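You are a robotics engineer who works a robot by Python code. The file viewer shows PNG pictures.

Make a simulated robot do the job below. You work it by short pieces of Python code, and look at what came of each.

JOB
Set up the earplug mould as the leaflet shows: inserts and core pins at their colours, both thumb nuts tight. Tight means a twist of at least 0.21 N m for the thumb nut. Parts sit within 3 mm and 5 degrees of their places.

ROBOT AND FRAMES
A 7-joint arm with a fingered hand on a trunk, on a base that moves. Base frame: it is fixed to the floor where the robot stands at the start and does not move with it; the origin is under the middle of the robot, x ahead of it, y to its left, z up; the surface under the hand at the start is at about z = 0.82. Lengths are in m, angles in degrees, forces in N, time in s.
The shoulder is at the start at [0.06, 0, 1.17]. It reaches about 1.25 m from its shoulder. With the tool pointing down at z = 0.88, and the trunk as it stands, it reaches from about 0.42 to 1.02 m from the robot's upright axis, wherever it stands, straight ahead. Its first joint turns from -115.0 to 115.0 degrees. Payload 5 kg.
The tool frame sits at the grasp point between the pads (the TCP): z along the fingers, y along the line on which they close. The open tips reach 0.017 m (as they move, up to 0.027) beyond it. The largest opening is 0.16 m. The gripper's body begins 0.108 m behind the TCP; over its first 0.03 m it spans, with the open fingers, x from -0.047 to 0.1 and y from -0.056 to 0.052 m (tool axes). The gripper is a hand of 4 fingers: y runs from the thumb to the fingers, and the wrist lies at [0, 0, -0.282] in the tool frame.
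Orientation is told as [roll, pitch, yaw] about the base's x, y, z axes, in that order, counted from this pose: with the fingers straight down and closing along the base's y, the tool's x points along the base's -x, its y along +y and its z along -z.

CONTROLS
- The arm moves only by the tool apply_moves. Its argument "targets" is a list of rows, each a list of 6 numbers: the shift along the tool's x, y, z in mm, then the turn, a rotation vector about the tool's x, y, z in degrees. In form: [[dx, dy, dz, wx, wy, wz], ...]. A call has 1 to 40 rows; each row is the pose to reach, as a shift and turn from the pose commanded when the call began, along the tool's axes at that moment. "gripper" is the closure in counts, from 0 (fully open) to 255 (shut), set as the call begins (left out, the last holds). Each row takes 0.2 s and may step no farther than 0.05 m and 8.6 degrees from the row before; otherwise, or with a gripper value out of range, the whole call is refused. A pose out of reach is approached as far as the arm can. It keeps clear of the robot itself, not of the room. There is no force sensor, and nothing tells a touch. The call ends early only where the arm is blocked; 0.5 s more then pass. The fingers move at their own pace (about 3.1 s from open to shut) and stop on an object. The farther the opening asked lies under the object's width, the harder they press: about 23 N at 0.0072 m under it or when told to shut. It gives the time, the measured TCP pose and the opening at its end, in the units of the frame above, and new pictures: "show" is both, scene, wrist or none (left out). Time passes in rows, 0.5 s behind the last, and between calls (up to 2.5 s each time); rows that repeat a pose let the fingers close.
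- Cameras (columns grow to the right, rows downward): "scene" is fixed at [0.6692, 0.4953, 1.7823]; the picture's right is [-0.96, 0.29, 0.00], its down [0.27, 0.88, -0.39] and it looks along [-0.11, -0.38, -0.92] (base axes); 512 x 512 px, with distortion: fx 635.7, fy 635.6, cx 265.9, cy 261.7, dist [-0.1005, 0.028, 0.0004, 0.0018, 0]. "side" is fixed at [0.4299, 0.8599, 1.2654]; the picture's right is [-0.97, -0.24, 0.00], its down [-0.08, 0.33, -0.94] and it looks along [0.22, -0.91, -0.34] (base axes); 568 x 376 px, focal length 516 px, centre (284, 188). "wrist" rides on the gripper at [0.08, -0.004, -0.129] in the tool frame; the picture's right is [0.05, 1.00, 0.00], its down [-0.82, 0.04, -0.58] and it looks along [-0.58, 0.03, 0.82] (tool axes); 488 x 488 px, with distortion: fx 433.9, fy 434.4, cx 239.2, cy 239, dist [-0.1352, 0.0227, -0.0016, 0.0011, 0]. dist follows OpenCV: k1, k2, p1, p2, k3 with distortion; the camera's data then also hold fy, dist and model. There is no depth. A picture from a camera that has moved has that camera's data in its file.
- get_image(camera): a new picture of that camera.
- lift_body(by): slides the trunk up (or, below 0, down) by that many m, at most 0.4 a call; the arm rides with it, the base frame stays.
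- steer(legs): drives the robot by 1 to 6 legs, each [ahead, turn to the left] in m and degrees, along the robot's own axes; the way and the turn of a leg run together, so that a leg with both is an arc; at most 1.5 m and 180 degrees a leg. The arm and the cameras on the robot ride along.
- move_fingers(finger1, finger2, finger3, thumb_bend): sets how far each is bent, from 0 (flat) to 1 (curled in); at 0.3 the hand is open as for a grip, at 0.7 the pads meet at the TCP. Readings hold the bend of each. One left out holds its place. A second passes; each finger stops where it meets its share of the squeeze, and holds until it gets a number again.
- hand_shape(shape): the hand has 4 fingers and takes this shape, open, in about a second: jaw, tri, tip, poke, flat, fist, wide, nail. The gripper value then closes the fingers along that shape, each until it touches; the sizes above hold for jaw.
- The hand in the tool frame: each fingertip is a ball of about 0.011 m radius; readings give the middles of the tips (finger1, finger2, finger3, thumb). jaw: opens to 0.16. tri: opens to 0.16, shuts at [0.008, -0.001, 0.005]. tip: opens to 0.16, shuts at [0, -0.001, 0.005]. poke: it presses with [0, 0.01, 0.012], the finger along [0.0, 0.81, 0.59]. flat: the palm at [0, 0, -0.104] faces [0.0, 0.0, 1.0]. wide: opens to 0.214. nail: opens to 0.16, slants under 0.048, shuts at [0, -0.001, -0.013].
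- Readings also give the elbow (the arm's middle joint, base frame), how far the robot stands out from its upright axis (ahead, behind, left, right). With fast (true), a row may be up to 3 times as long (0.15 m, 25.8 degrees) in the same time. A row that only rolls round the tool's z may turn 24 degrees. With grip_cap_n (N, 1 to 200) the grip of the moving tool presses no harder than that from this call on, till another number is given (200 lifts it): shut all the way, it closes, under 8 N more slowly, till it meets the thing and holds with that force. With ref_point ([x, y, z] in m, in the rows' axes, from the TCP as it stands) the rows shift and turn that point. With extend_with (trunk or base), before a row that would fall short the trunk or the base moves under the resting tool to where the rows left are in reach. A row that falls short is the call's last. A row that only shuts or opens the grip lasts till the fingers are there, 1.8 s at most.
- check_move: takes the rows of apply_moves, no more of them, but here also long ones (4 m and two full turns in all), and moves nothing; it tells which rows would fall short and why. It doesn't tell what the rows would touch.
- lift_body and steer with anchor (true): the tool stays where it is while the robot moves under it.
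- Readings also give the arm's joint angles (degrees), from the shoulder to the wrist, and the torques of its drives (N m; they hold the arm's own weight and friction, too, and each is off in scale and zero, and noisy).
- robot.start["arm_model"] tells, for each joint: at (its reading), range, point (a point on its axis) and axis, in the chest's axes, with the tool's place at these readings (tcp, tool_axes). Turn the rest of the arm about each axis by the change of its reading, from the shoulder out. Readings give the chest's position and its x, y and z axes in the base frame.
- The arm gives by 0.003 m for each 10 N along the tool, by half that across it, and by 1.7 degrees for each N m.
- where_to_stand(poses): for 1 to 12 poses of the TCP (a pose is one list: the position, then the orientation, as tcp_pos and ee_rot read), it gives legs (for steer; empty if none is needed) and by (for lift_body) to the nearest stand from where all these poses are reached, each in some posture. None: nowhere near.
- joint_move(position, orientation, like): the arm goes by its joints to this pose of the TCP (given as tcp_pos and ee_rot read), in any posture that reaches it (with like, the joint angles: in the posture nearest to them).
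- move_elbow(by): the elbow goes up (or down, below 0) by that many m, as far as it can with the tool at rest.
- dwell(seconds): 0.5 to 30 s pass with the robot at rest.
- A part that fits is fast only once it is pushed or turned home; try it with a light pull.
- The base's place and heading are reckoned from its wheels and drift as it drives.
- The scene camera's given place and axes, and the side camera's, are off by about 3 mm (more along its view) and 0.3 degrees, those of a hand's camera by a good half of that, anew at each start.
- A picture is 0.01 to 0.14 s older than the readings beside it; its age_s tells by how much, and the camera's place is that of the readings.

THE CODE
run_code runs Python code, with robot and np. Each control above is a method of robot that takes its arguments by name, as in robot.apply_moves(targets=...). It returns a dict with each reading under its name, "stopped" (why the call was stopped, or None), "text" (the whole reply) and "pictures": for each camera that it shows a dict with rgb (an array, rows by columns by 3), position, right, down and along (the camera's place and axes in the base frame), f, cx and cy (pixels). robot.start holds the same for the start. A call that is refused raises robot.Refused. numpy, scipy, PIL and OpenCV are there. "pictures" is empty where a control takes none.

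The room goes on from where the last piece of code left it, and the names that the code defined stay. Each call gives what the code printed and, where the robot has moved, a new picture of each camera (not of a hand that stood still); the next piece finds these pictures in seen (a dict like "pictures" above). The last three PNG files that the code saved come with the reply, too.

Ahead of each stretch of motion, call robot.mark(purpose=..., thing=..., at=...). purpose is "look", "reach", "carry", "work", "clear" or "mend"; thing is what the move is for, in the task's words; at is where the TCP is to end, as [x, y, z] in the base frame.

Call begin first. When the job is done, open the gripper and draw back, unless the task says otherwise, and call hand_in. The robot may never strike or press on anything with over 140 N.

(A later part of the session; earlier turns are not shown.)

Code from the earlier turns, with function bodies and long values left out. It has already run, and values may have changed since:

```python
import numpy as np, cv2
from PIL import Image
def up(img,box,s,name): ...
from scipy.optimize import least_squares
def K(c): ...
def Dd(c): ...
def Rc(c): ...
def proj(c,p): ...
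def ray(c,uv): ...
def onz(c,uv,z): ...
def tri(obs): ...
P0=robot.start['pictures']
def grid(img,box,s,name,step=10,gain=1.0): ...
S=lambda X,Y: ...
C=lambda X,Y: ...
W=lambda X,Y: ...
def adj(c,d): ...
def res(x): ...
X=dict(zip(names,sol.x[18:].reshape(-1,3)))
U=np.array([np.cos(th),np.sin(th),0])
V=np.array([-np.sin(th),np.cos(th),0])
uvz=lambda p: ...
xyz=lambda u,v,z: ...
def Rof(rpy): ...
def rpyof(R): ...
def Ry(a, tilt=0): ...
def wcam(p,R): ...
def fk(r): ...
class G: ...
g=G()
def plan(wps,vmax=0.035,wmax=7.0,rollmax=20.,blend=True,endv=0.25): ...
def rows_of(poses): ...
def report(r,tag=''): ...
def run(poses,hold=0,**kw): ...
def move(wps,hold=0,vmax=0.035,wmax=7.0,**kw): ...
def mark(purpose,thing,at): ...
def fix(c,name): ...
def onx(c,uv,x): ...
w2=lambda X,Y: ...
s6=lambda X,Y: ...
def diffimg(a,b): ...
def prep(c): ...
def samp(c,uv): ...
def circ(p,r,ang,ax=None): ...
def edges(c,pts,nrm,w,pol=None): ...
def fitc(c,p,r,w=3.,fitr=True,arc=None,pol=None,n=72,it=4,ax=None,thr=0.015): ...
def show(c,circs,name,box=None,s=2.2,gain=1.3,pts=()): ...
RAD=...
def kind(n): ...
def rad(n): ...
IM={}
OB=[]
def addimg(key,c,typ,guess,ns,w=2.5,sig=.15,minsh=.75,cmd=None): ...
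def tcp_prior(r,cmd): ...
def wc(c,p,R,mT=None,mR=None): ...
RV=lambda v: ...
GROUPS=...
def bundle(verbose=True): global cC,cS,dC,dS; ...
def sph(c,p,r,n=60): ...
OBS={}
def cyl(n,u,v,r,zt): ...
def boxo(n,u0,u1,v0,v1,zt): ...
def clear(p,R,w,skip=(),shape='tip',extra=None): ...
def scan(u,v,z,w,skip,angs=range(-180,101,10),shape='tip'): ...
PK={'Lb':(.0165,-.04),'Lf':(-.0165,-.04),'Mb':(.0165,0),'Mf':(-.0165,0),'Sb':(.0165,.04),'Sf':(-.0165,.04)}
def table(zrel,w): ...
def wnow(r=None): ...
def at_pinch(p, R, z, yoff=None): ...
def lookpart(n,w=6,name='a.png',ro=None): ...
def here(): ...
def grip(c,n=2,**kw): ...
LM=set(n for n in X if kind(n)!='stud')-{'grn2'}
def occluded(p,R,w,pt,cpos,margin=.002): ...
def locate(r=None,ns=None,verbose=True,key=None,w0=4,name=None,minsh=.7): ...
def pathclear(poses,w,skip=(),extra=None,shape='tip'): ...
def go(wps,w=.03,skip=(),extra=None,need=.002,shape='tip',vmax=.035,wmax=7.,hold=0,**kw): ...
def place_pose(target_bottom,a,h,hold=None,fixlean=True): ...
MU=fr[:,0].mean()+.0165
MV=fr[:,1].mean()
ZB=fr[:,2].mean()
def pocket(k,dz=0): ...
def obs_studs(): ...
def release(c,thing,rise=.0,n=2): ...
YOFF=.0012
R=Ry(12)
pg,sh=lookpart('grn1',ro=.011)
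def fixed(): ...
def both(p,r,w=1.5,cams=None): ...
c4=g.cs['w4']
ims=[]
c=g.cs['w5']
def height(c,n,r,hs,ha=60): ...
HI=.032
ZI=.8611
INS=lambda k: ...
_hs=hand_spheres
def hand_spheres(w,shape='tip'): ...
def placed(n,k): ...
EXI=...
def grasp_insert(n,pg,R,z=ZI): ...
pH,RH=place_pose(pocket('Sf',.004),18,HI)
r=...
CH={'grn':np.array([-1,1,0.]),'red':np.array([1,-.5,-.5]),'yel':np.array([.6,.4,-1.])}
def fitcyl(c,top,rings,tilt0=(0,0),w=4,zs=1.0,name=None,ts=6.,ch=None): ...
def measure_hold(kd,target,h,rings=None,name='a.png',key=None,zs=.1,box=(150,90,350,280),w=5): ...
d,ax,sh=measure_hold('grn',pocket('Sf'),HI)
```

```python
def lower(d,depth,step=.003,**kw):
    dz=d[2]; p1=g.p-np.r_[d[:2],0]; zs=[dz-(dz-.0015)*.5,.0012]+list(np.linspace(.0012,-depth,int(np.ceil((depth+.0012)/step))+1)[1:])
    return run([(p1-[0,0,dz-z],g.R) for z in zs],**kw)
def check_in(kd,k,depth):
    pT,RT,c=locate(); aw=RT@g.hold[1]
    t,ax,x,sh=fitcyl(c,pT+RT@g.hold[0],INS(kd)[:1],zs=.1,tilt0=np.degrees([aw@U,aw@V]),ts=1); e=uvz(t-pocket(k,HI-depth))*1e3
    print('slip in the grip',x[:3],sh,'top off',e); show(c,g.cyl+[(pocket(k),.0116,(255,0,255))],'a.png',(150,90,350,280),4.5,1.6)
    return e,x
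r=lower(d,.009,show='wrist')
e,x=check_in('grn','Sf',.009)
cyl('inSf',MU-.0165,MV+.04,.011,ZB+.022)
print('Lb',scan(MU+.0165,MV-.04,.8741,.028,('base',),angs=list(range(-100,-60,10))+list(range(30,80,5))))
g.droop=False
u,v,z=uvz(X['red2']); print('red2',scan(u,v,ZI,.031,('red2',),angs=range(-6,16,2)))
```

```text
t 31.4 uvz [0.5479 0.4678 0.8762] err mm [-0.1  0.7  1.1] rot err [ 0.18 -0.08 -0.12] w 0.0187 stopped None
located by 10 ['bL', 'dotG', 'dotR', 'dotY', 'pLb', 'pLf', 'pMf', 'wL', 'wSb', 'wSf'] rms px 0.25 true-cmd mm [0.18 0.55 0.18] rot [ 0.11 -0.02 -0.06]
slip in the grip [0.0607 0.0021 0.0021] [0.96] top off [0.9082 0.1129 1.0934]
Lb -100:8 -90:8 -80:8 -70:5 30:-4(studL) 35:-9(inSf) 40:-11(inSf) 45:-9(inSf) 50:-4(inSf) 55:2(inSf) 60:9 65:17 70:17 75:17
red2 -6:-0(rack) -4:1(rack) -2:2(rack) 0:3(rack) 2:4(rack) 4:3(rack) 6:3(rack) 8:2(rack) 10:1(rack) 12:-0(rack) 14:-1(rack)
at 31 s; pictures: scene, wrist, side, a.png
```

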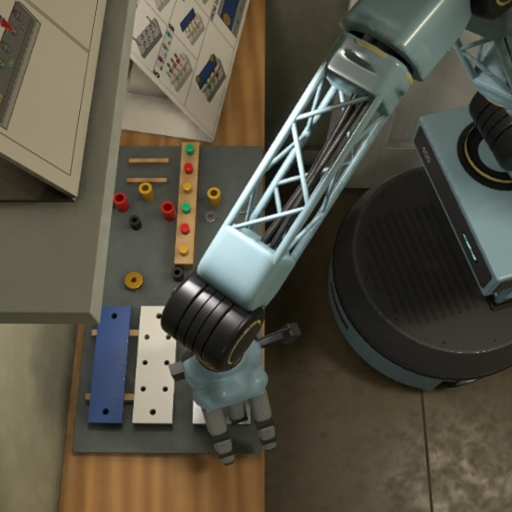

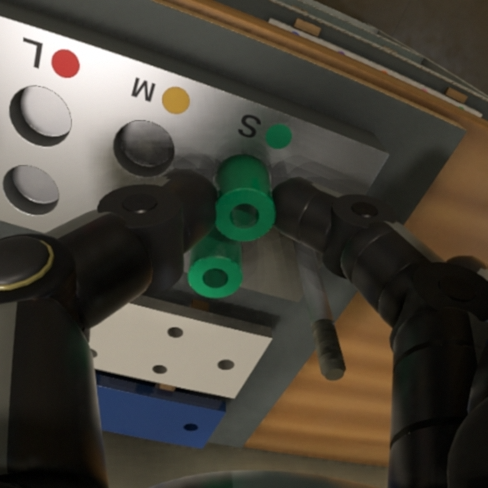

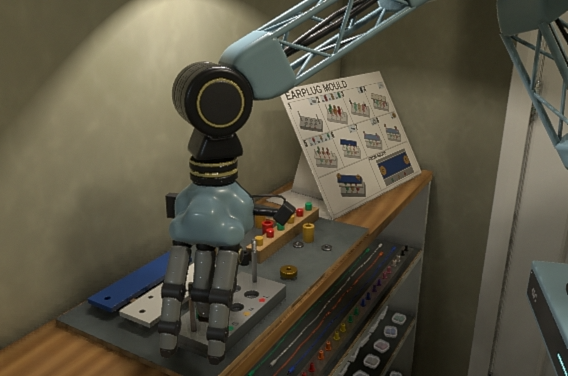

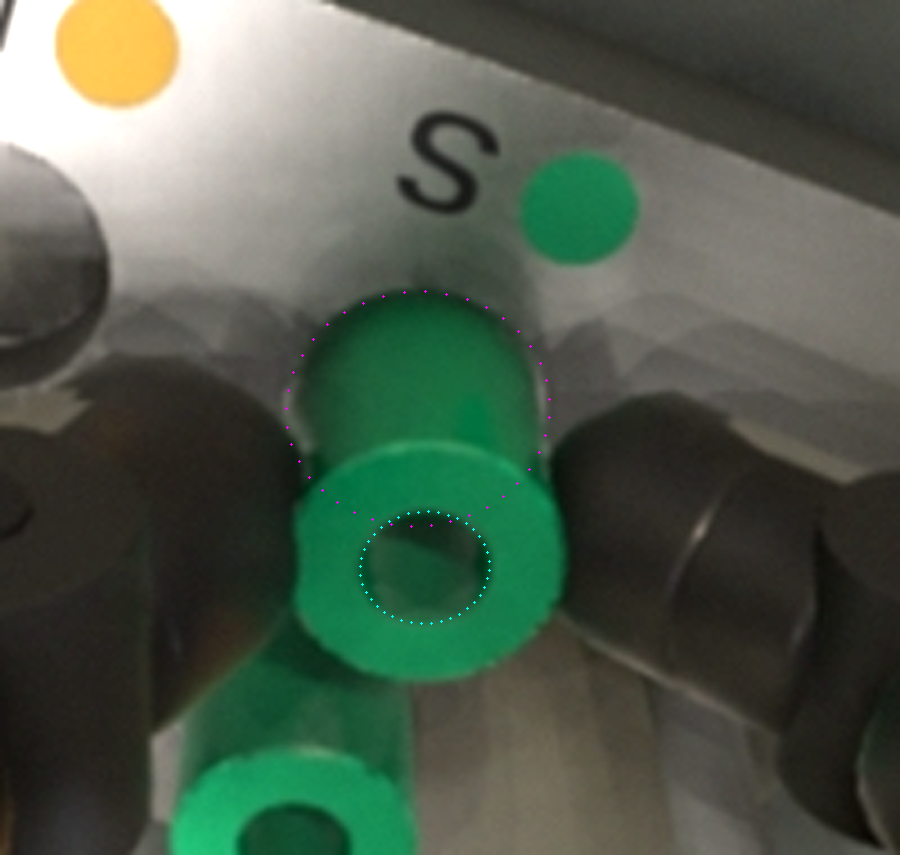

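```python
mark('clear','green insert',g.p+[0,0,.06])
r=run([(g.p-[0,0,.001]-.0005*U,g.R)]*2,gripper=207); placed('grn1','Sf'); print(r['fingertips'])
R=Ry(3); pg=X['red2']; pP=at_pinch(pg,R,.892)
mark('reach','red insert',at_pinch(pg,R,ZI)); g.droop=True
r=go([(g.p+[0,0,.035],g.R,.02),(xyz(.552,.455,.945),Ry(16)),(xyz(.59,.35,.95),Ry(10)),(xyz(.648,.2,.925),R),(pP,R,.02)],w=.031,skip=('base','inSf'),gripper=204,show='wrist',hold=1); print(r['fingertips'])
pg,sh=lookpart('red2',ro=.011); locate(key='w7')
fS,fC=fixed()
for k in('Sb','Sf'):
    p,e=both(pocket(k,.022),.005); print(k,uvz(p-pocket(k))*1e3,e)
```

```text
t 32.3 uvz [0.5477 0.4654 0.8742] err mm [ 0.2 -1.7  0.1] rot err [ 0.18 -0.08 -0.12] w 0.0222 stopped None
[[0.0303, 0.0947, 0.0039], [0.0003, 0.0225, 0.0057], [-0.0298, 0.0946, 0.0053], [0.0003, -0.0212, 0.0041]]
clearance 3.8 mm to studR at row 8 of 14
 t 35.6 uvz [0.6534 0.1694 0.8916] err mm [-1.6  1.  -0.4] rot err [0.02 0.1  0.18] w 0.0324 stopped None
[[0.0299, 0.125, -0.0151], [-0.0003, 0.0265, 0.0061], [-0.0297, 0.122, -0.0132], [-0.0002, -0.028, 0.0038]]
red2 seen - map mm [1.39 0.26 0.  ] r 7.07 res 0.04 share 1.0
   outer [1.1  0.29 0.  ] 10.97 0.86
located by 8 ['pin1', 'pin2', 'pin3', 'pin4', 'pin5', 'red1', 'red2', 'sp1'] rms px 0.24 true-cmd mm [-1.15 -0.13 -0.33] rot [0.04 0.15 0.22]
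Sb [ 0.4897  0.2242 21.5908] [array([-0.1,  0. ]), array([ 0., -0.])]
Sf [-0.2699 -0.7735 21.8604] [array([-0.,  0.]), array([ 0., -0.])]
at 36 s; pictures: scene, wrist, side, a.png
```

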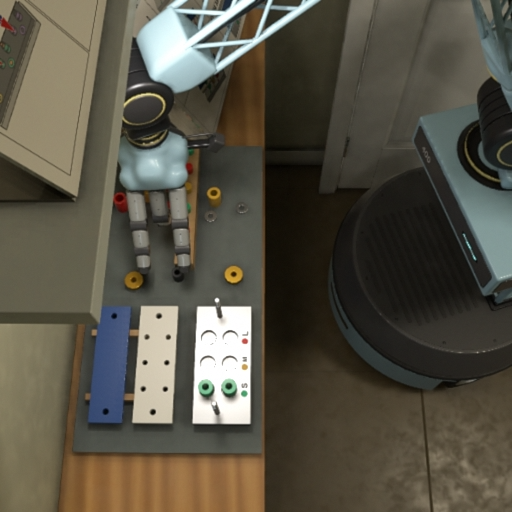

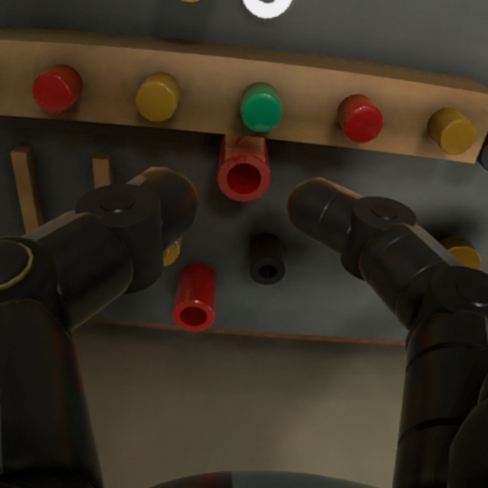

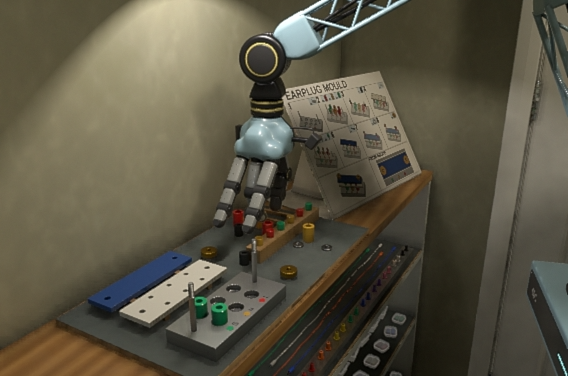

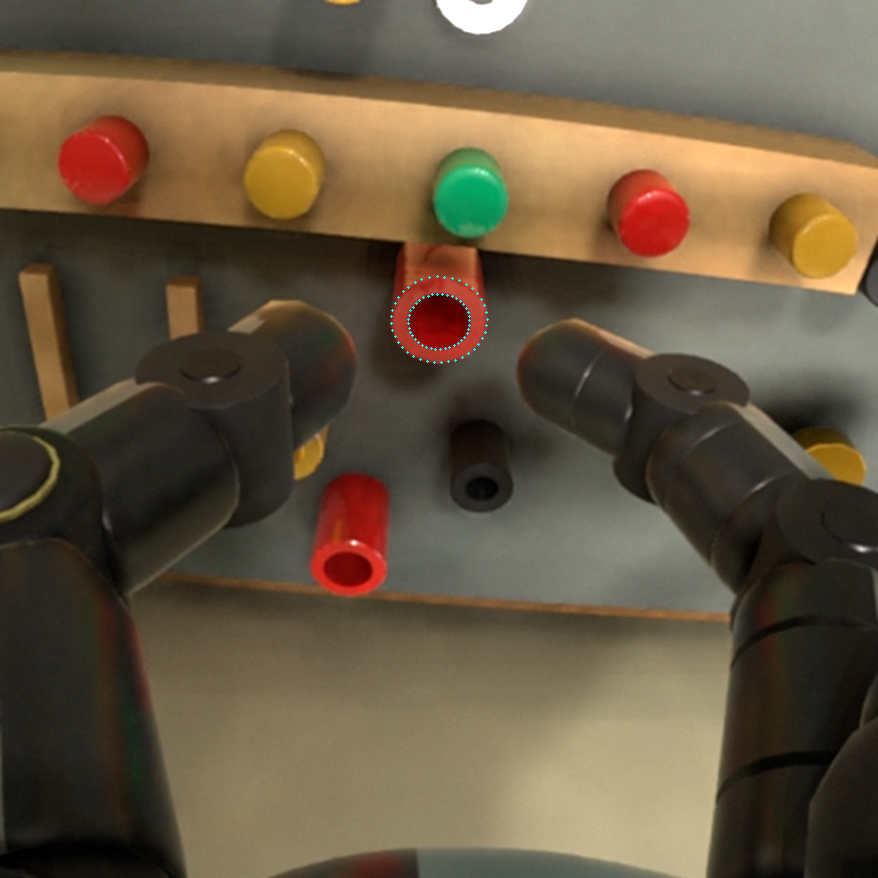

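```python
g.droop=True
sv=dict(OBS)
def sc(k,angs,z=.8751): print(k,scan(MU+PK[k][0],MV+PK[k][1],z,.027,('base',),angs=angs))
sc('Lf',range(-100,100,10)); sc('Lb',range(-170,100,10))
cyl('inLb',MU+.0165,MV-.04,.011,ZB+.022); sc('Lf',np.arange(-60,-20,2.5)); sc('Lf',np.arange(-145,-120,2.5)); sc('Lf',range(-20,100,10))
cyl('inLf',MU-.0165,MV-.04,.011,ZB+.022); sc('Mb',list(range(-90,-50,5))+list(range(50,95,5))); sc('Mf',list(range(-90,-50,5))+list(range(50,95,5)))
cyl('inMb',MU+.0165,MV,.011,ZB+.022); sc('Mf',np.arange(-60,-35,2.5),.878)
OBS.clear(); OBS.update(sv)
```

```text
Lf -100:9 -90:9 -80:9 -70:9 -60:9 -50:-4(inSb) -40:-11(inSb) -30:-4(studL) -20:-10(studL) -10:-9(inSb) 0:-9(inSb) 10:-13(studR) 20:-14(studR) 30:-15(studR) 40:-14(studR) 50:-8(studR) 60:-2(studR) 70:4 80:10 90:16
Lb -170:6 -160:12 -150:12 -140:9 -130:9 -120:9 -110:9 -100:9 -90:9 -80:9 -70:4 -60:-2(studR) -50:-8(studR) -40:-14(studR) -30:-15(studR) -20:-14(studR) -10:-13(studR) 0:-9(inSf) 10:-9(inSf) 20:-10(studL) 30:-4(studL) 40:-11(inSf) 50:-4(inSf) 60:10 70:18 80:17 90:17
Lf -60:-6(inLb) -57:-4(inLb) -55:-3(inLb) -52:-2(inLb) -50:-4(inSb) -47:-7(inSb) -45:-9(inSb) -42:-11(inSb) -40:-11(inSb) -37:-11(inSb) -35:-9(inSb) -32:-6(inSb) -30:-4(studL) -27:-9(studL) -25:-14(studL) -22:-15(studL)
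Lf -145:-10(studR) -142:-8(studR) -140:-7(studR) -137:-6(studR) -135:-4(studR) -132:-3(studR) -130:-1(studR) -127:-2(inLb) -125:-3(inLb) -122:-4(inLb)
Lf -20:-10(studL) -10:-9(inSb) 0:-9(inSb) 10:-13(studR) 20:-14(studR) 30:-15(studR) 40:-14(studR) 50:-8(studR) 60:-8(inLb) 70:-13(inLb) 80:-16(inLb) 90:-16(inLb)
Mb -90:9 -85:9 -80:9 -75:8 -70:6 -65:4(inLf) -60:2(inLf) -55:0(inLf) 50:-1(inSf) 55:1(inSf) 60:3(inSf) 65:5 70:7 75:10 80:12 85:15 90:17
Mf -90:9 -85:9 -80:9 -75:9 -70:7 -65:5 -60:3(inSb) -55:1(inSb) 50:-1(inLb) 55:0(inLb) 60:2(inLb) 65:4(inLb) 70:6 75:8 80:11 85:13 90:16
Mf -60:-5(inMb) -57:-4(inMb) -55:-3(inMb) -52:-2(inMb) -50:-1(inMb) -47:0(inMb) -45:0(studL) -42:-3(studL) -40:-6(studL) -37:-8(studL)
at 36 s; pictures: none, as the robot has not moved
```

```python
OBS.pop('red2'); LM.discard('red2'); g.droop=False
pa=np.r_[X['red2'][:2]+.7*(pg-X['red2'])[:2],ZI]
go([(at_pinch(pa,R,ZI),R)],w=.032,vmax=.015,need=.001)
mark('carry','red insert',pocket('Lb',.022))
p0=g.p.copy()
r=run([here(),here()]+[(p0+[0,0,z],R) for z in(.006,.018,.034,.05)],gripper=229,grip_cap_n=200,show='wrist'); print(r['fingertips'],r['bend'])
c=wnow(); t,ax,x,sh=fitcyl(c,g.p+g.R@np.array([0,.0013,0]),INS('red'),zs=.1,w=6,ch=CH['red']); g.hold=(g.R.T@(t-g.p),g.R.T@ax); print('held',x,sh,g.hold[0]*1e3)
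show(c,g.cyl,'a.png',(150,90,350,280),4.5,1.6)
```

```text
clearance 4.9 mm to rack at row 3 of 4
 t 36.8 uvz [0.656  0.1684 0.8605] err mm [ 0.1 -0.1 -0.6] rot err [0.02 0.1  0.08] w 0.0324 stopped None
 t 39.3 uvz [0.6561 0.1682 0.9107] err mm [ 0.2 -0.3 -0.4] rot err [0.02 0.1  0.08] w 0.019 stopped None
[[0.0313, 0.1008, 0.002], [-0.0004, 0.0184, 0.0056], [-0.0308, 0.1026, 0.0024], [-0.0003, -0.0205, 0.0041]] [0.22, 0.66, 0.18, 0.65]
held [-0.4578 -1.1176 -0.0011 -0.1288  1.7058] [1.0, 0.97, 1.0] [0.5157 0.2079 0.0011]
at 39 s; pictures: scene, wrist, side, a.png
```

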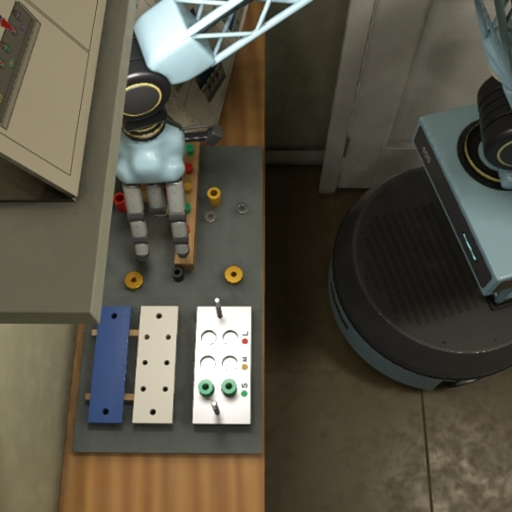

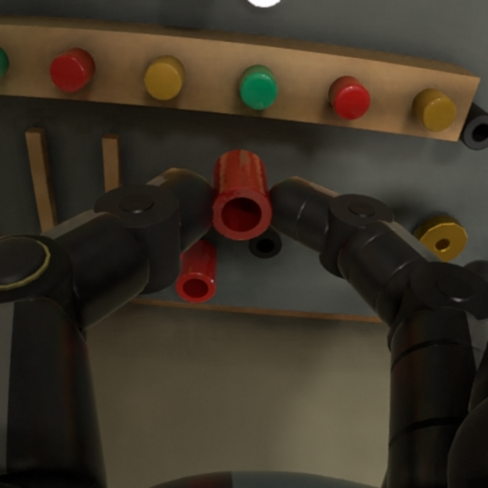

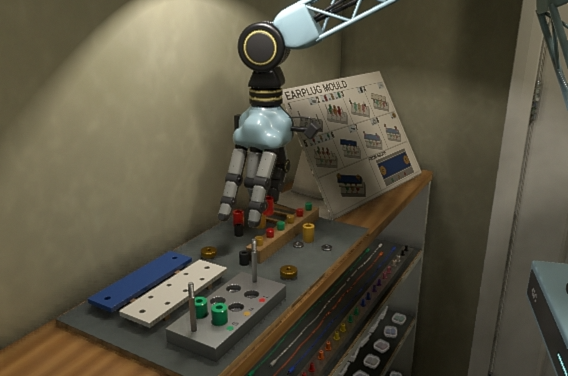

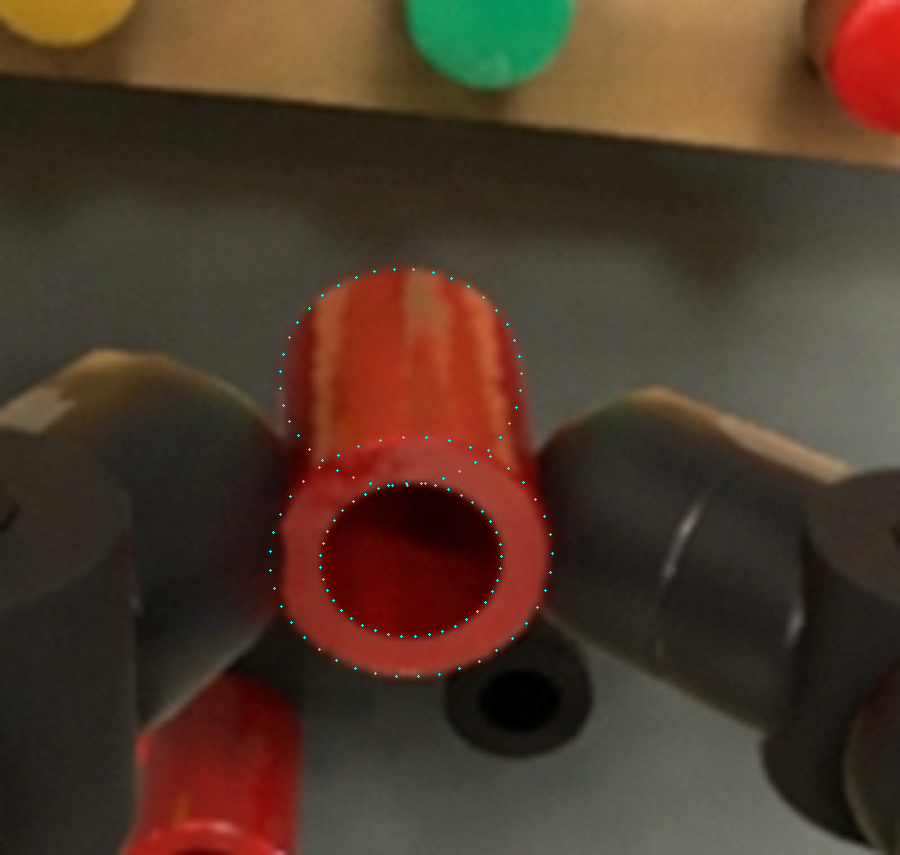

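```python
g.droop=True
pH,RH=place_pose(pocket('Lf',.004),-66,HI)
mark('carry','red insert',pH-[0,0,.013])
r=go([(xyz(.60,.25,.945),Ry(-25)),(xyz(.555,.33,.968),Ry(-55)),(xyz(.547,.385,.965),RH),(np.r_[pH[:2],.935],RH),(pH,RH,.02)],w=.022,skip=('base',),extra=EXI,show='wrist',hold=2); print(r['fingertips'])
d,ax,sh=measure_hold('red',pocket('Lf'),HI,key='w8')
```

```text
clearance 10.8 mm to studR at row 10 of 15
 t 42.9 uvz [0.5464 0.3874 0.8867] err mm [-0.5 -0.7 -0.5] rot err [-0.05  0.1   0.28] w 0.0191 stopped None
[[0.0298, 0.0942, 0.0055], [-0.0004, 0.0184, 0.0056], [-0.0303, 0.1077, -0.0011], [-0.0003, -0.0205, 0.0041]]
located by 11 ['dotR', 'dotY', 'nutB', 'nutF', 'pMb', 'pMf', 'pin1', 'pin2', 'sp1', 'sp2', 'wMf'] rms px 0.17 true-cmd mm [-1.48 -0.4  -0.29] rot [-0.08  0.09  0.33]
fit [ 0.0905 -0.0026 -0.0008 -0.0071  0.3198] [0.78, 0.0, 0.95] in tool [0.4761 0.2893 0.0042] bottom-target [-1.388  -0.5777  3.7131]
at 43 s; pictures: scene, wrist, side, a.png
```

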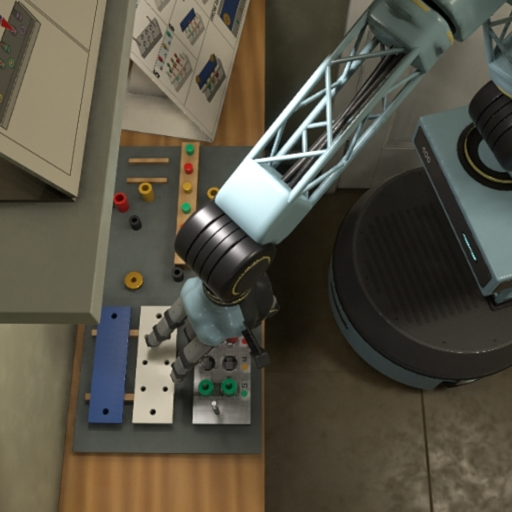

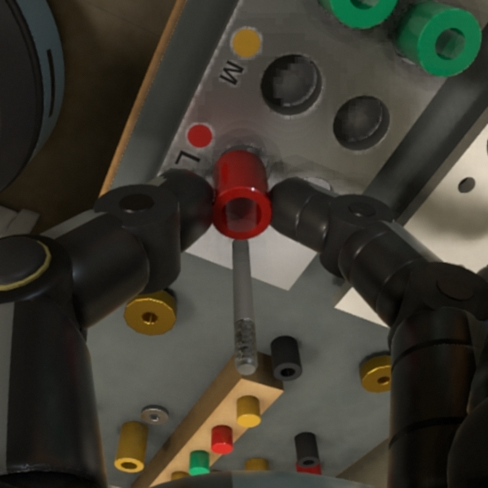

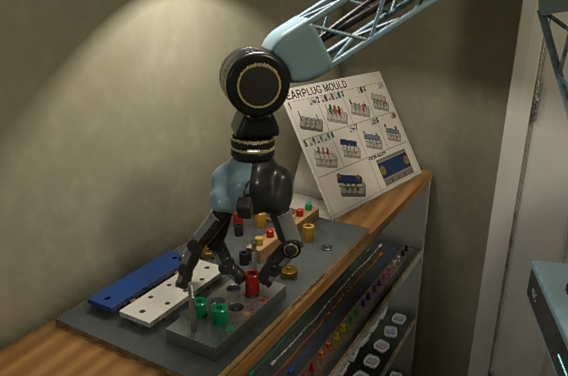

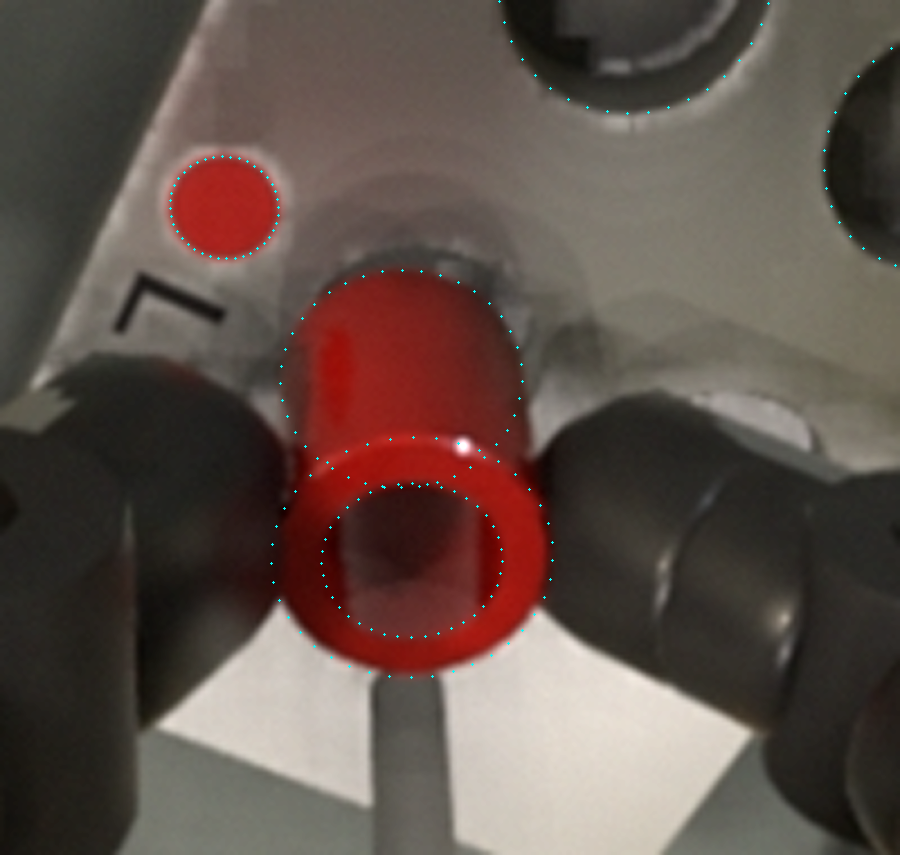

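```python
def damp(d,k=.3):
    e=g.true[0]-g.p; d=d.copy(); d-=k*e; return d
r=lower(damp(d),.009,show='wrist')
e,x=check_in('red','Lf',.009)
```

```text
t 44.4 uvz [0.5474 0.3897 0.8737] err mm [-0.4  1.1 -0.7] rot err [-0.05  0.1   0.18] w 0.0191 stopped None
located by 9 ['dotR', 'dotY', 'nutF', 'pMb', 'pMf', 'pin1', 'pin2', 'sp2', 'wMf'] rms px 0.21 true-cmd mm [-0.81  0.03 -0.07] rot [-0.07  0.04  0.29]
slip in the grip [-0.0298 -0.042   0.0007] [0.85] top off [0.1958 0.4471 0.1322]
at 44 s; pictures: scene, wrist, side, a.png
```

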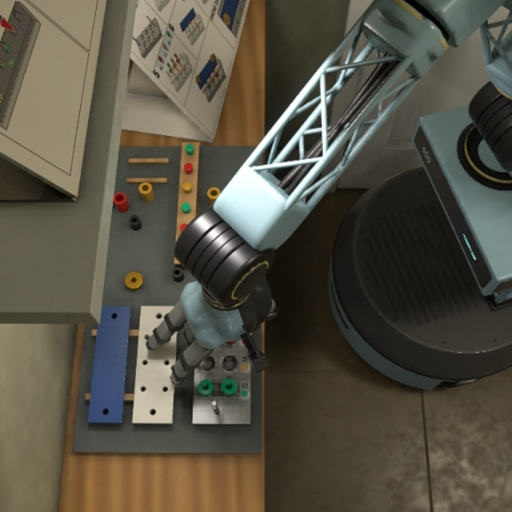

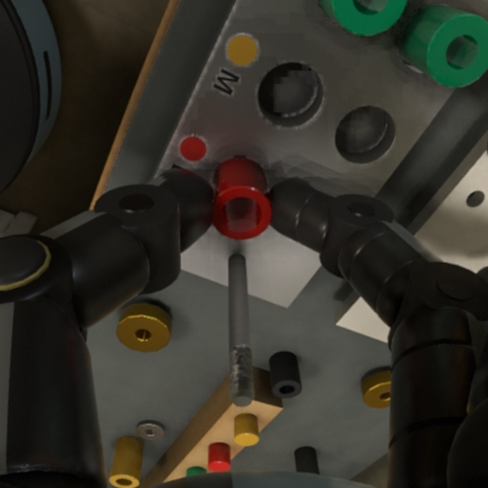

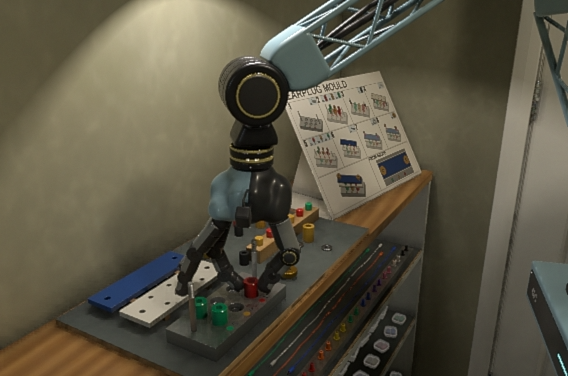

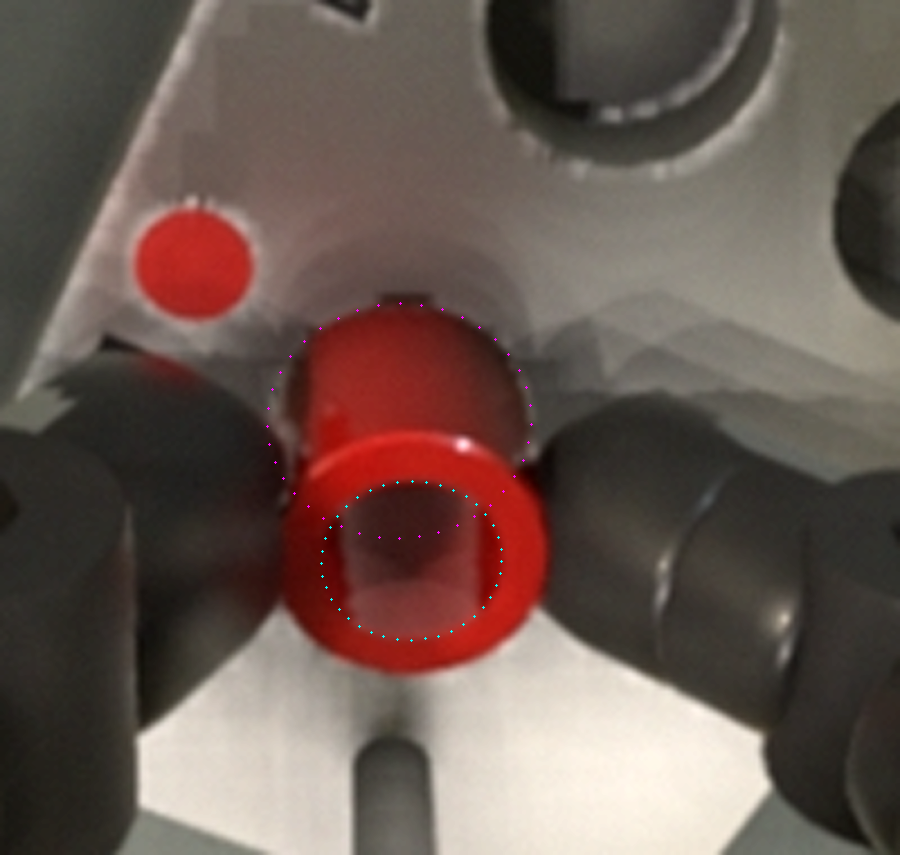

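```python
def at_pinch(p,R,z,yoff=None):
    return np.array([p[0],p[1],z-.005])-R@np.array([0,YOFF if yoff is None else yoff,.005])
YOFF=.0008
placed('red2','Lf')
for tl in (6,10):
    g.droop=True
    print(tl,[(a,round(min(clear(at_pinch(X['red1'],Ry(a,tl),ZI+dz),Ry(a,tl),.032,('red1',)) for dz in(0,.03))[0]*1e3)) for a in range(-4,24,4)])
    print(tl,[(a,round(min(clear(at_pinch(pocket('Lb'),Ry(a,tl),.874+dz),Ry(a,tl),.028,('base',)) for dz in(0,.015,.03))[0]*1e3)) for a in range(-170,-135,5)])
mark('clear','red insert',g.p+[0,0,.06])
r=run([(g.p-[0,0,.0006],g.R)]*2,gripper=207); print(r['fingertips'])
R=Ry(12,9); pg=X['red1']; pP=at_pinch(pg,R,.889)
mark('reach','red insert',at_pinch(pg,R,ZI)); g.droop=True
r=go([(g.p+[0,0,.035],g.R,.02),(xyz(.548,.385,.952),Ry(-62)),(xyz(.60,.31,.95),Ry(-30,3)),(xyz(.69,.2,.92),Ry(8,9)),(np.r_[pP[:2],.9],R),(pP,R,.02)],w=.031,skip=('base','inLf'),gripper=204,show='wrist',hold=1); print(r['fingertips'])
pg,sh=lookpart('red1',ro=.011); locate(key='w9')
fS,fC=fixed()
for k in('Lf',):
    p,e=both(pocket(k,.022),.007); print(k,uvz(p-pocket(k))*1e3,e)
```

```text
6 [(-4, 0), (0, 6), (4, 7), (8, 5), (12, 4), (16, 2), (20, 0)]
6 [(-170, 7), (-165, 10), (-160, 12), (-155, 10), (-150, 7), (-145, 5), (-140, 2)]
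10 [(-4, 0), (0, 6), (4, 7), (8, 5), (12, 4), (16, 2), (20, 1)]
10 [(-170, 7), (-165, 9), (-160, 12), (-155, 10), (-150, 7), (-145, 5), (-140, 3)]
 t 46.1 uvz [0.5472 0.3898 0.874 ] err mm [-0.6  1.1  0.2] rot err [-0.04  0.    0.28] w 0.029 stopped None
[[0.03, 0.1229, -0.0129], [-0.0006, 0.0249, 0.0069], [-0.0299, 0.1211, -0.0106], [0.0004, -0.0271, 0.005]]
clearance 10.6 mm to wall at row 15 of 17
 t 50.1 uvz [0.7353 0.153  0.8895] err mm [-0.5  1.4  0.6] rot err [0.11 0.19 0.1 ] w 0.0306 stopped None
[[0.0301, 0.1251, -0.0148], [0.0001, 0.0265, 0.0076], [-0.0293, 0.1234, -0.0124], [-0.0007, -0.0287, 0.0045]]
red1 seen - map mm [ 0.44 -0.52  0.  ] r 7.06 res 0.06 share 1.0
   outer [ 0.06 -0.62  0.  ] 11.05 0.92
located by 3 ['red1', 'sp1', 'yel1'] rms px 0.06 true-cmd mm [-0.68  0.41  0.4 ] rot [0.05 0.1  0.12]
Lf [ 0.6206 -0.0285 21.8098] [array([ 0., -0.]), array([-0.,  0.])]
at 50 s; pictures: scene, wrist, side, a.png
```

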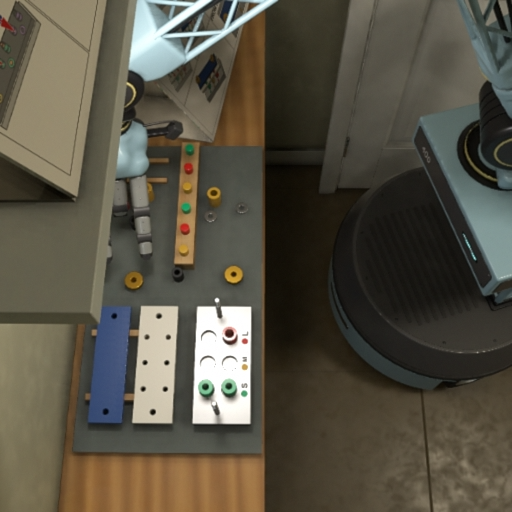

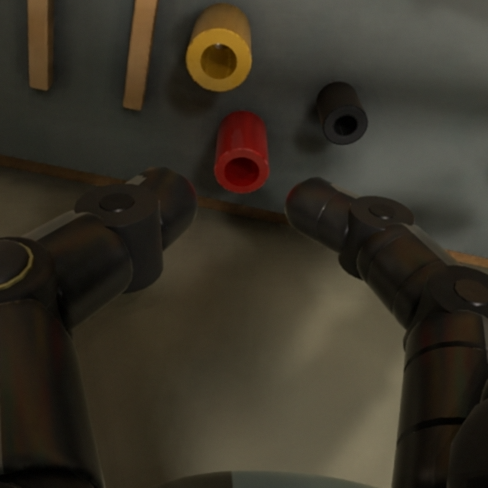

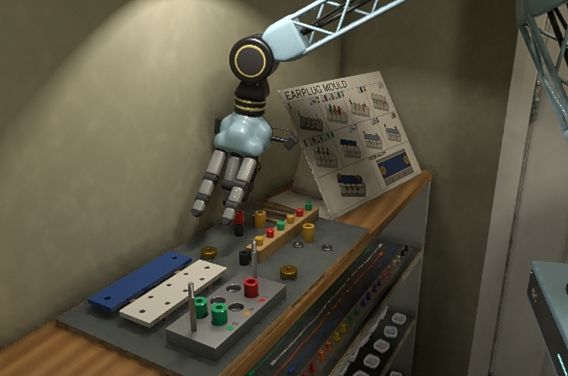

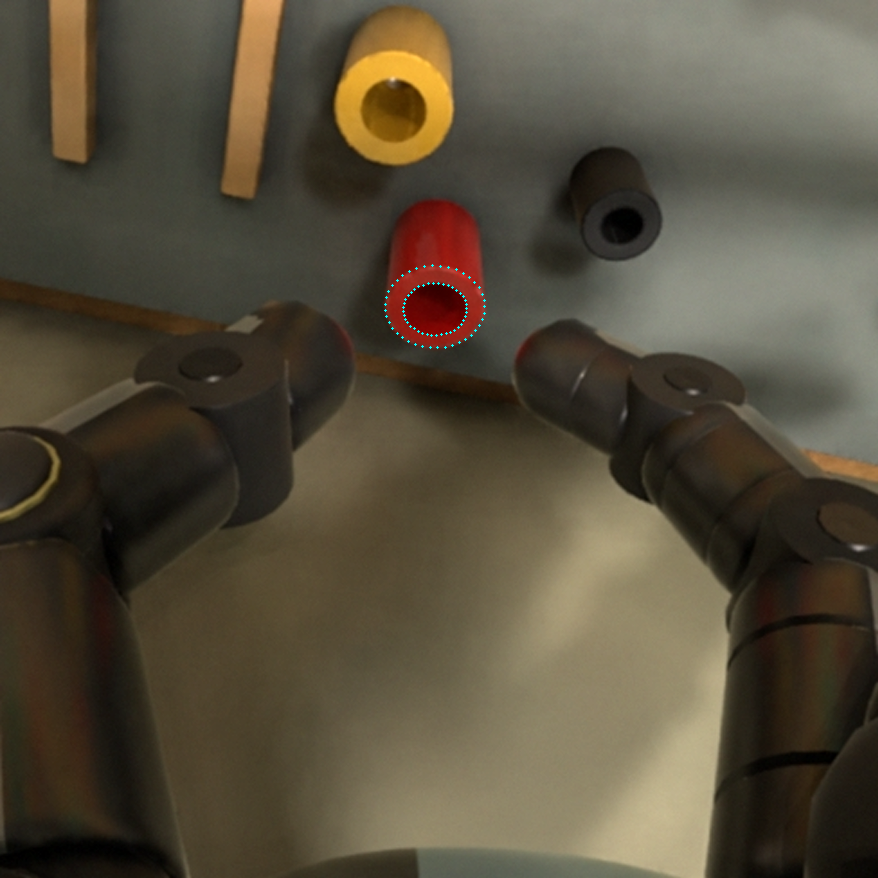

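```python
def pick_and_carry(n,pg,R,zt,wps,count,thing,wopen=.032,wheld=.022,extra=None,need=.002,skip=('base',),lift=.045,shape='tip',**kw):
    OBS.pop(n,None); LM.discard(n); g.droop=False
    pa=np.r_[X[n][:2]+.7*(pg-X[n])[:2],zt]; pG=at_pinch(pa,R,zt)
    go([(pG,R)],w=wopen,vmax=.015,need=.001,shape=shape)
    g.hold=(R.T@(np.r_[pa[:2],X[n][2]]-pG),R.T@RV(-R[:,0]*LEAN*-1)@np.array([0,0,1.]))
    w=wps(); mark('carry',thing,w[-1][0]-[0,0,.013]); g.droop=True
    poses=plan([(g.p+[0,0,lift],R,.018)]+w,wmax=8.)
    d=pathclear(poses[2:],wheld,skip,extra,shape) if False else None
    sp=here(); g.p,g.R=poses[1]; d=pathclear(poses[2:],wheld,skip,extra,shape); g.p,g.R=sp
    print('clearance %.1f mm to %s at row %d of %d'%(d[0]*1e3,d[1],d[2],len(poses)))
    if d[0]<need: raise RuntimeError('too close')
    r=run([here(),here()]+poses,hold=1,gripper=count,show='wrist',**kw); print(r['fingertips']); return r
LEAN=np.radians(1.6)
R=Ry(7,9); print('lean check',uvz(RV(R[:,0]*LEAN)@np.array([0,0,1.])))
def wps():
    global pH,RH
    pH,RH=place_pose(pocket('Lb',.004),Ry(-158,9),HI)
    return [(xyz(.64,.18,.925),Ry(-15,9)),(xyz(.615,.24,.935),Ry(-85,9)),(xyz(.608,.33,.935),Ry(-150,9)),(xyz(.592,.385,.925),RH),(pH+[0,0,.018],RH,.025),(pH,RH,.02)]
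# dry check of the carry
sp=here(); pG=at_pinch(X['red1'],R,ZI); g.hold=(R.T@(X['red1']-pG),R.T@RV(R[:,0]*LEAN)@np.array([0,0,1.])); g.p,g.R=pG+[0,0,.02],R; g.droop=True
ps_=plan([(pG+[0,0,.045],R,.018)]+wps(),wmax=8.); print(len(ps_),pathclear(ps_,.022,('base','red1'),EXI)); g.p,g.R=sp
```

```text
lean check [-0.0033  0.0274  0.9996]
26 (np.float64(0.009447940631349079), 'inLf', 25)
at 50 s; pictures: none, as the robot has not moved
```

```python
r=pick_and_carry('red1',pg,R,ZI,wps,229,'red insert',extra=EXI)
d,ax,sh=measure_hold('red',pocket('Lb'),HI,key='w10')
```

```text
clearance 5.9 mm to sp1 at row 2 of 3
 t 51.1 uvz [0.7356 0.151  0.8613] err mm [-0.5 -0.3  0.3] rot err [-0.   -0.    0.18] w 0.0306 stopped None
clearance 9.4 mm to inLf at row 24 of 27
 t 58.0 uvz [0.5797 0.3904 0.8866] err mm [-0.6  0.7 -0.6] rot err [0.19 0.12 0.3 ] w 0.0177 stopped None
[[0.0296, 0.1057, -0.0013], [0.0006, 0.0181, 0.0067], [-0.0297, 0.1046, 0.0007], [-0.0001, -0.0228, 0.0039]]
located by 2 ['pMb', 'wLf'] rms px 0.3 true-cmd mm [-2.08  1.26  0.82] rot [0.13 0.08 0.28]
fit [-1.0522  0.568   0.0003  0.007  -0.8231] [1.0, 0.1, 0.76] in tool [-1.5264 -0.1242  0.2108] bottom-target [-3.1303  2.2904  4.8229]
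at 58 s; pictures: scene, wrist, side, a.png
```

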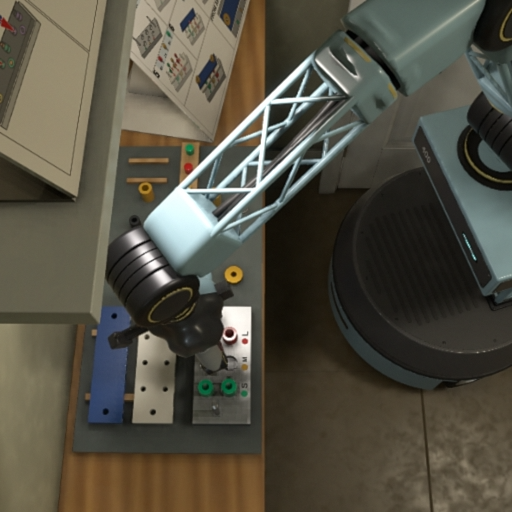

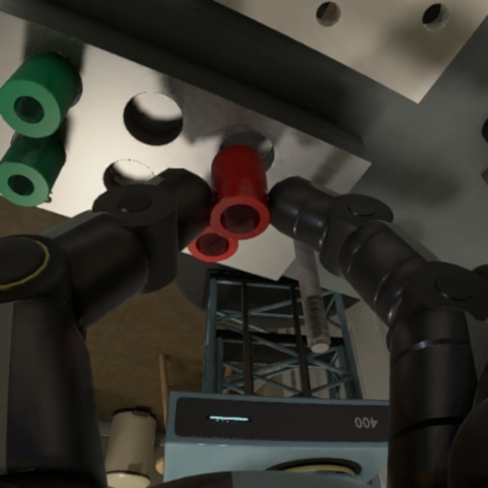

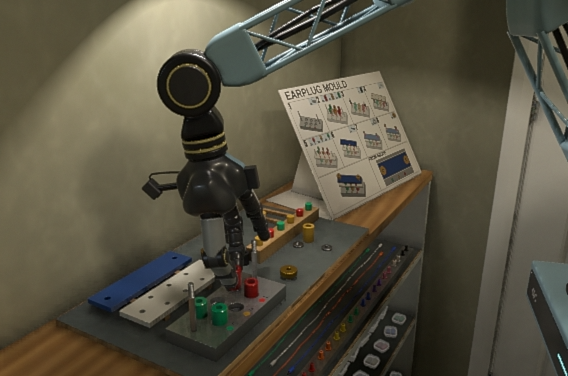

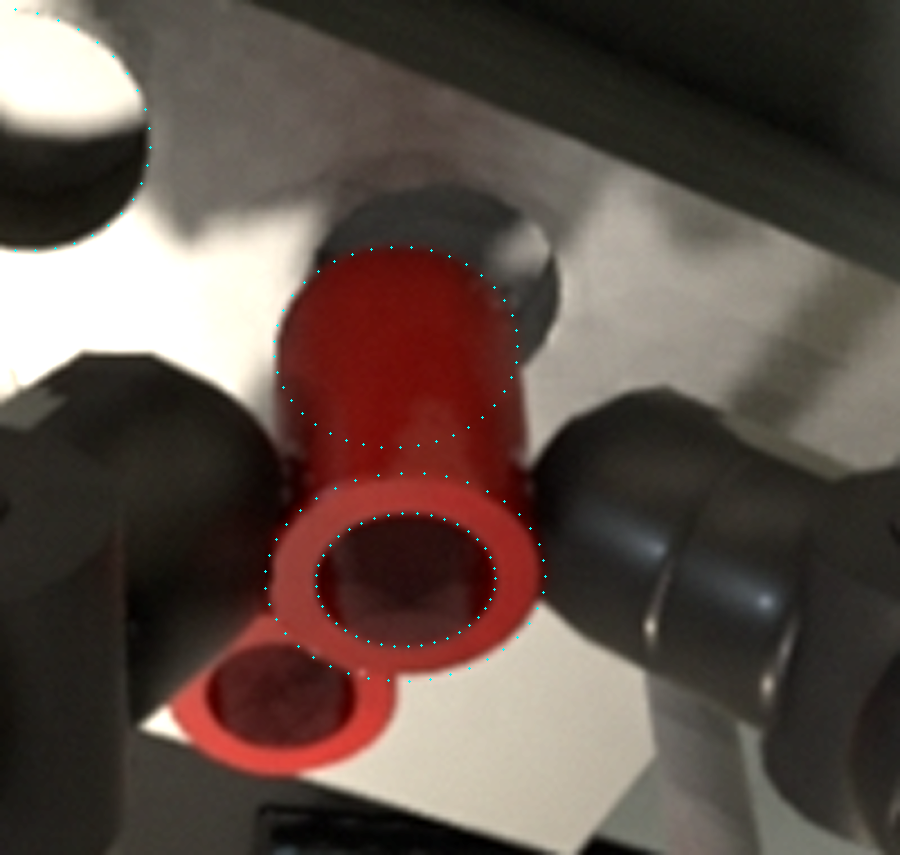

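```python
for n,k in(('grnSb','Sb'),('grnSf','Sf'),('redLf','Lf')): X[n]=pocket(k,.022)
GROUPS.append(['grnSb','grnSf','redLf'])
IM['s1']=(fS,'side',None); IM['c1']=(fC,'scene',None)
def raw(c,name):
    c2=dict(c); 
    for k in('position','right','down','along'): c2[k]=P0[name][k]
    return c2
addimg('s1',raw(fS,'side'),'side',fS,['grnSb','grnSf','redLf','dotG','dotY','dotR'],w=1.5,sig=.25)
addimg('c1',raw(fC,'scene'),'scene',fC,['grnSb','grnSf','redLf','dotG','dotY','dotR'],w=1.5,sig=.2)
def addobs(key,c,ns,w=5,sig=.15,arc=None,minsh=.6):
    for n in ns:
        p,rr,e,sh=fitc(c,X[n],rad(n),w=w,arc=arc); print(key,n,np.round(uvz(p-X[n])*1e3,2),round(rr*1e3,2),round(sh,2))
        if sh>minsh and abs(rr-rad(n))<.0006: OB[:]=[o for o in OB if not(o[0]==key and o[1]==n)]+[(key,n,proj(c,p),sig)]
addobs('w10',g.cam,['grnSb','grnSf','redLf','wR'])
nm=bundle(False)
addobs('w6',g.cs['w6'],['grnSb']); addobs('w8',g.cs['w8'],['grnSb'])
X['studLtop'][2]=X['studRtop'][2]=.9235
RAD['stud']=.003
addobs('w4',g.cs['w4'],['studLtop'],sig=.3); addobs('w6',g.cs['w6'],['studLtop'],sig=.3); addobs('w8',g.cs['w8'],['studRtop'],sig=.3); addobs('w10',g.cs['w10'],['studRtop'],sig=.3)
nm=bundle()
for n in nm:
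    if kind(n) in('p','stud') or n in('grnSb','grnSf','redLf'): print(n,uvz(X[n]))
show(g.cs['w10'],[(X[n],rad(n)) for n in('grnSb','grnSf','redLf','wR','wLf','pMb','pMf','pLb','studRtop')],'a.png',None,2.2,1.4)
```

```text
w10 grnSb [0.15 0.85 0.  ] 5.11 1.0
w10 grnSf [-0.72 -0.22  0.  ] 5.06 1.0
w10 redLf [0.01 0.43 0.  ] 7.05 0.9
w10 wR [0.46 0.99 0.  ] 3.48 0.57
w6 grnSb [-0.17 -0.1   0.  ] 5.07 1.0
w8 grnSb [-0.05 -0.08  0.  ] 5.11 1.0
w4 studLtop [-0.46 -0.06  0.  ] 2.95 0.89
w6 studLtop [-0.8  -0.27  0.  ] 2.93 0.85
w8 studRtop [0.39 0.29 0.  ] 2.98 1.0
w10 studRtop [0.47 0.22 0.  ] 3.0 0.9
rms 0.38840831021667566
side [ 1.0544 -0.7583  0.6605  3.3394  0.151  -2.8883] 
scene [-1.1037 -1.4104  1.9303 -1.035   6.3218  1.4219] 
mount [ 0.7302 -0.8647  0.1381  1.6602 -0.1892 -3.5909] sd [0.3657 0.3553 1.2041 0.9397 0.9889 1.3076]
w0 [-0.1962 -0.1649  0.0141 -0.0692 -0.5698 -0.5425]
wL [ 0.3246  0.3249 -0.6927  0.5624  0.6112 -0.6629]
w1 [ 0.9405 -0.1615  0.0134  0.7841  0.3131 -1.4933]
w3 [-0.2045 -0.0709 -0.1292  0.2226 -0.5582 -1.7427]
w4 [ 0.4031  0.1788  0.2246 -1.929  -0.2109 -0.6666]
w5 [ 0.2252  0.1445  0.3381  0.3206 -0.6348 -0.0003]
w6 [ 0.0876  0.017  -0.2611  1.3231  0.7614 -0.6206]
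w7 [-0.3483 -0.5192 -0.1033  0.3459  1.2642  1.7061]
w8 [-0.2257  0.3225 -0.0137 -0.2609 -0.2441  2.3308]
w9 [-0.3805 -0.182   0.131  -0.0704  0.0296  0.2599]
w10 [-0.4601  0.1747  0.3088  1.2284  0.4547  2.1597]
w0 31 rms px 0.246; c0 32 rms px 0.167; cA 3 rms px 0.127; s0 18 rms px 0.256; wL 6 rms px 0.072; w1 6 rms px 0.083; w3 9 rms px 0.067; w4 15 rms px 0.073; w5 7 rms px 0.137; w6 12 rms px 0.11; w7 8 rms px 0.118; w8 13 rms px 0.11; w9 3 rms px 0.013; w10 6 rms px 0.089; s1 6 rms px 0.08; c1 6 rms px 0.082; 
grnSb [0.581  0.4687 0.8728]
grnSf [0.5473 0.4676 0.8728]
pLb [0.5805 0.3882 0.8508]
pLf [0.5476 0.3883 0.8508]
pMb [0.5809 0.4282 0.8507]
pMf [0.5477 0.4281 0.8508]
pSf [0.5477 0.4681 0.8508]
redLf [0.5481 0.3887 0.8728]
studLbase [0.5644 0.5023 0.8508]
studLtop [0.5644 0.5022 0.9232]
studRbase [0.5643 0.354  0.8508]
studRtop [0.5643 0.354  0.9232]
at 58 s; pictures: a.png
```

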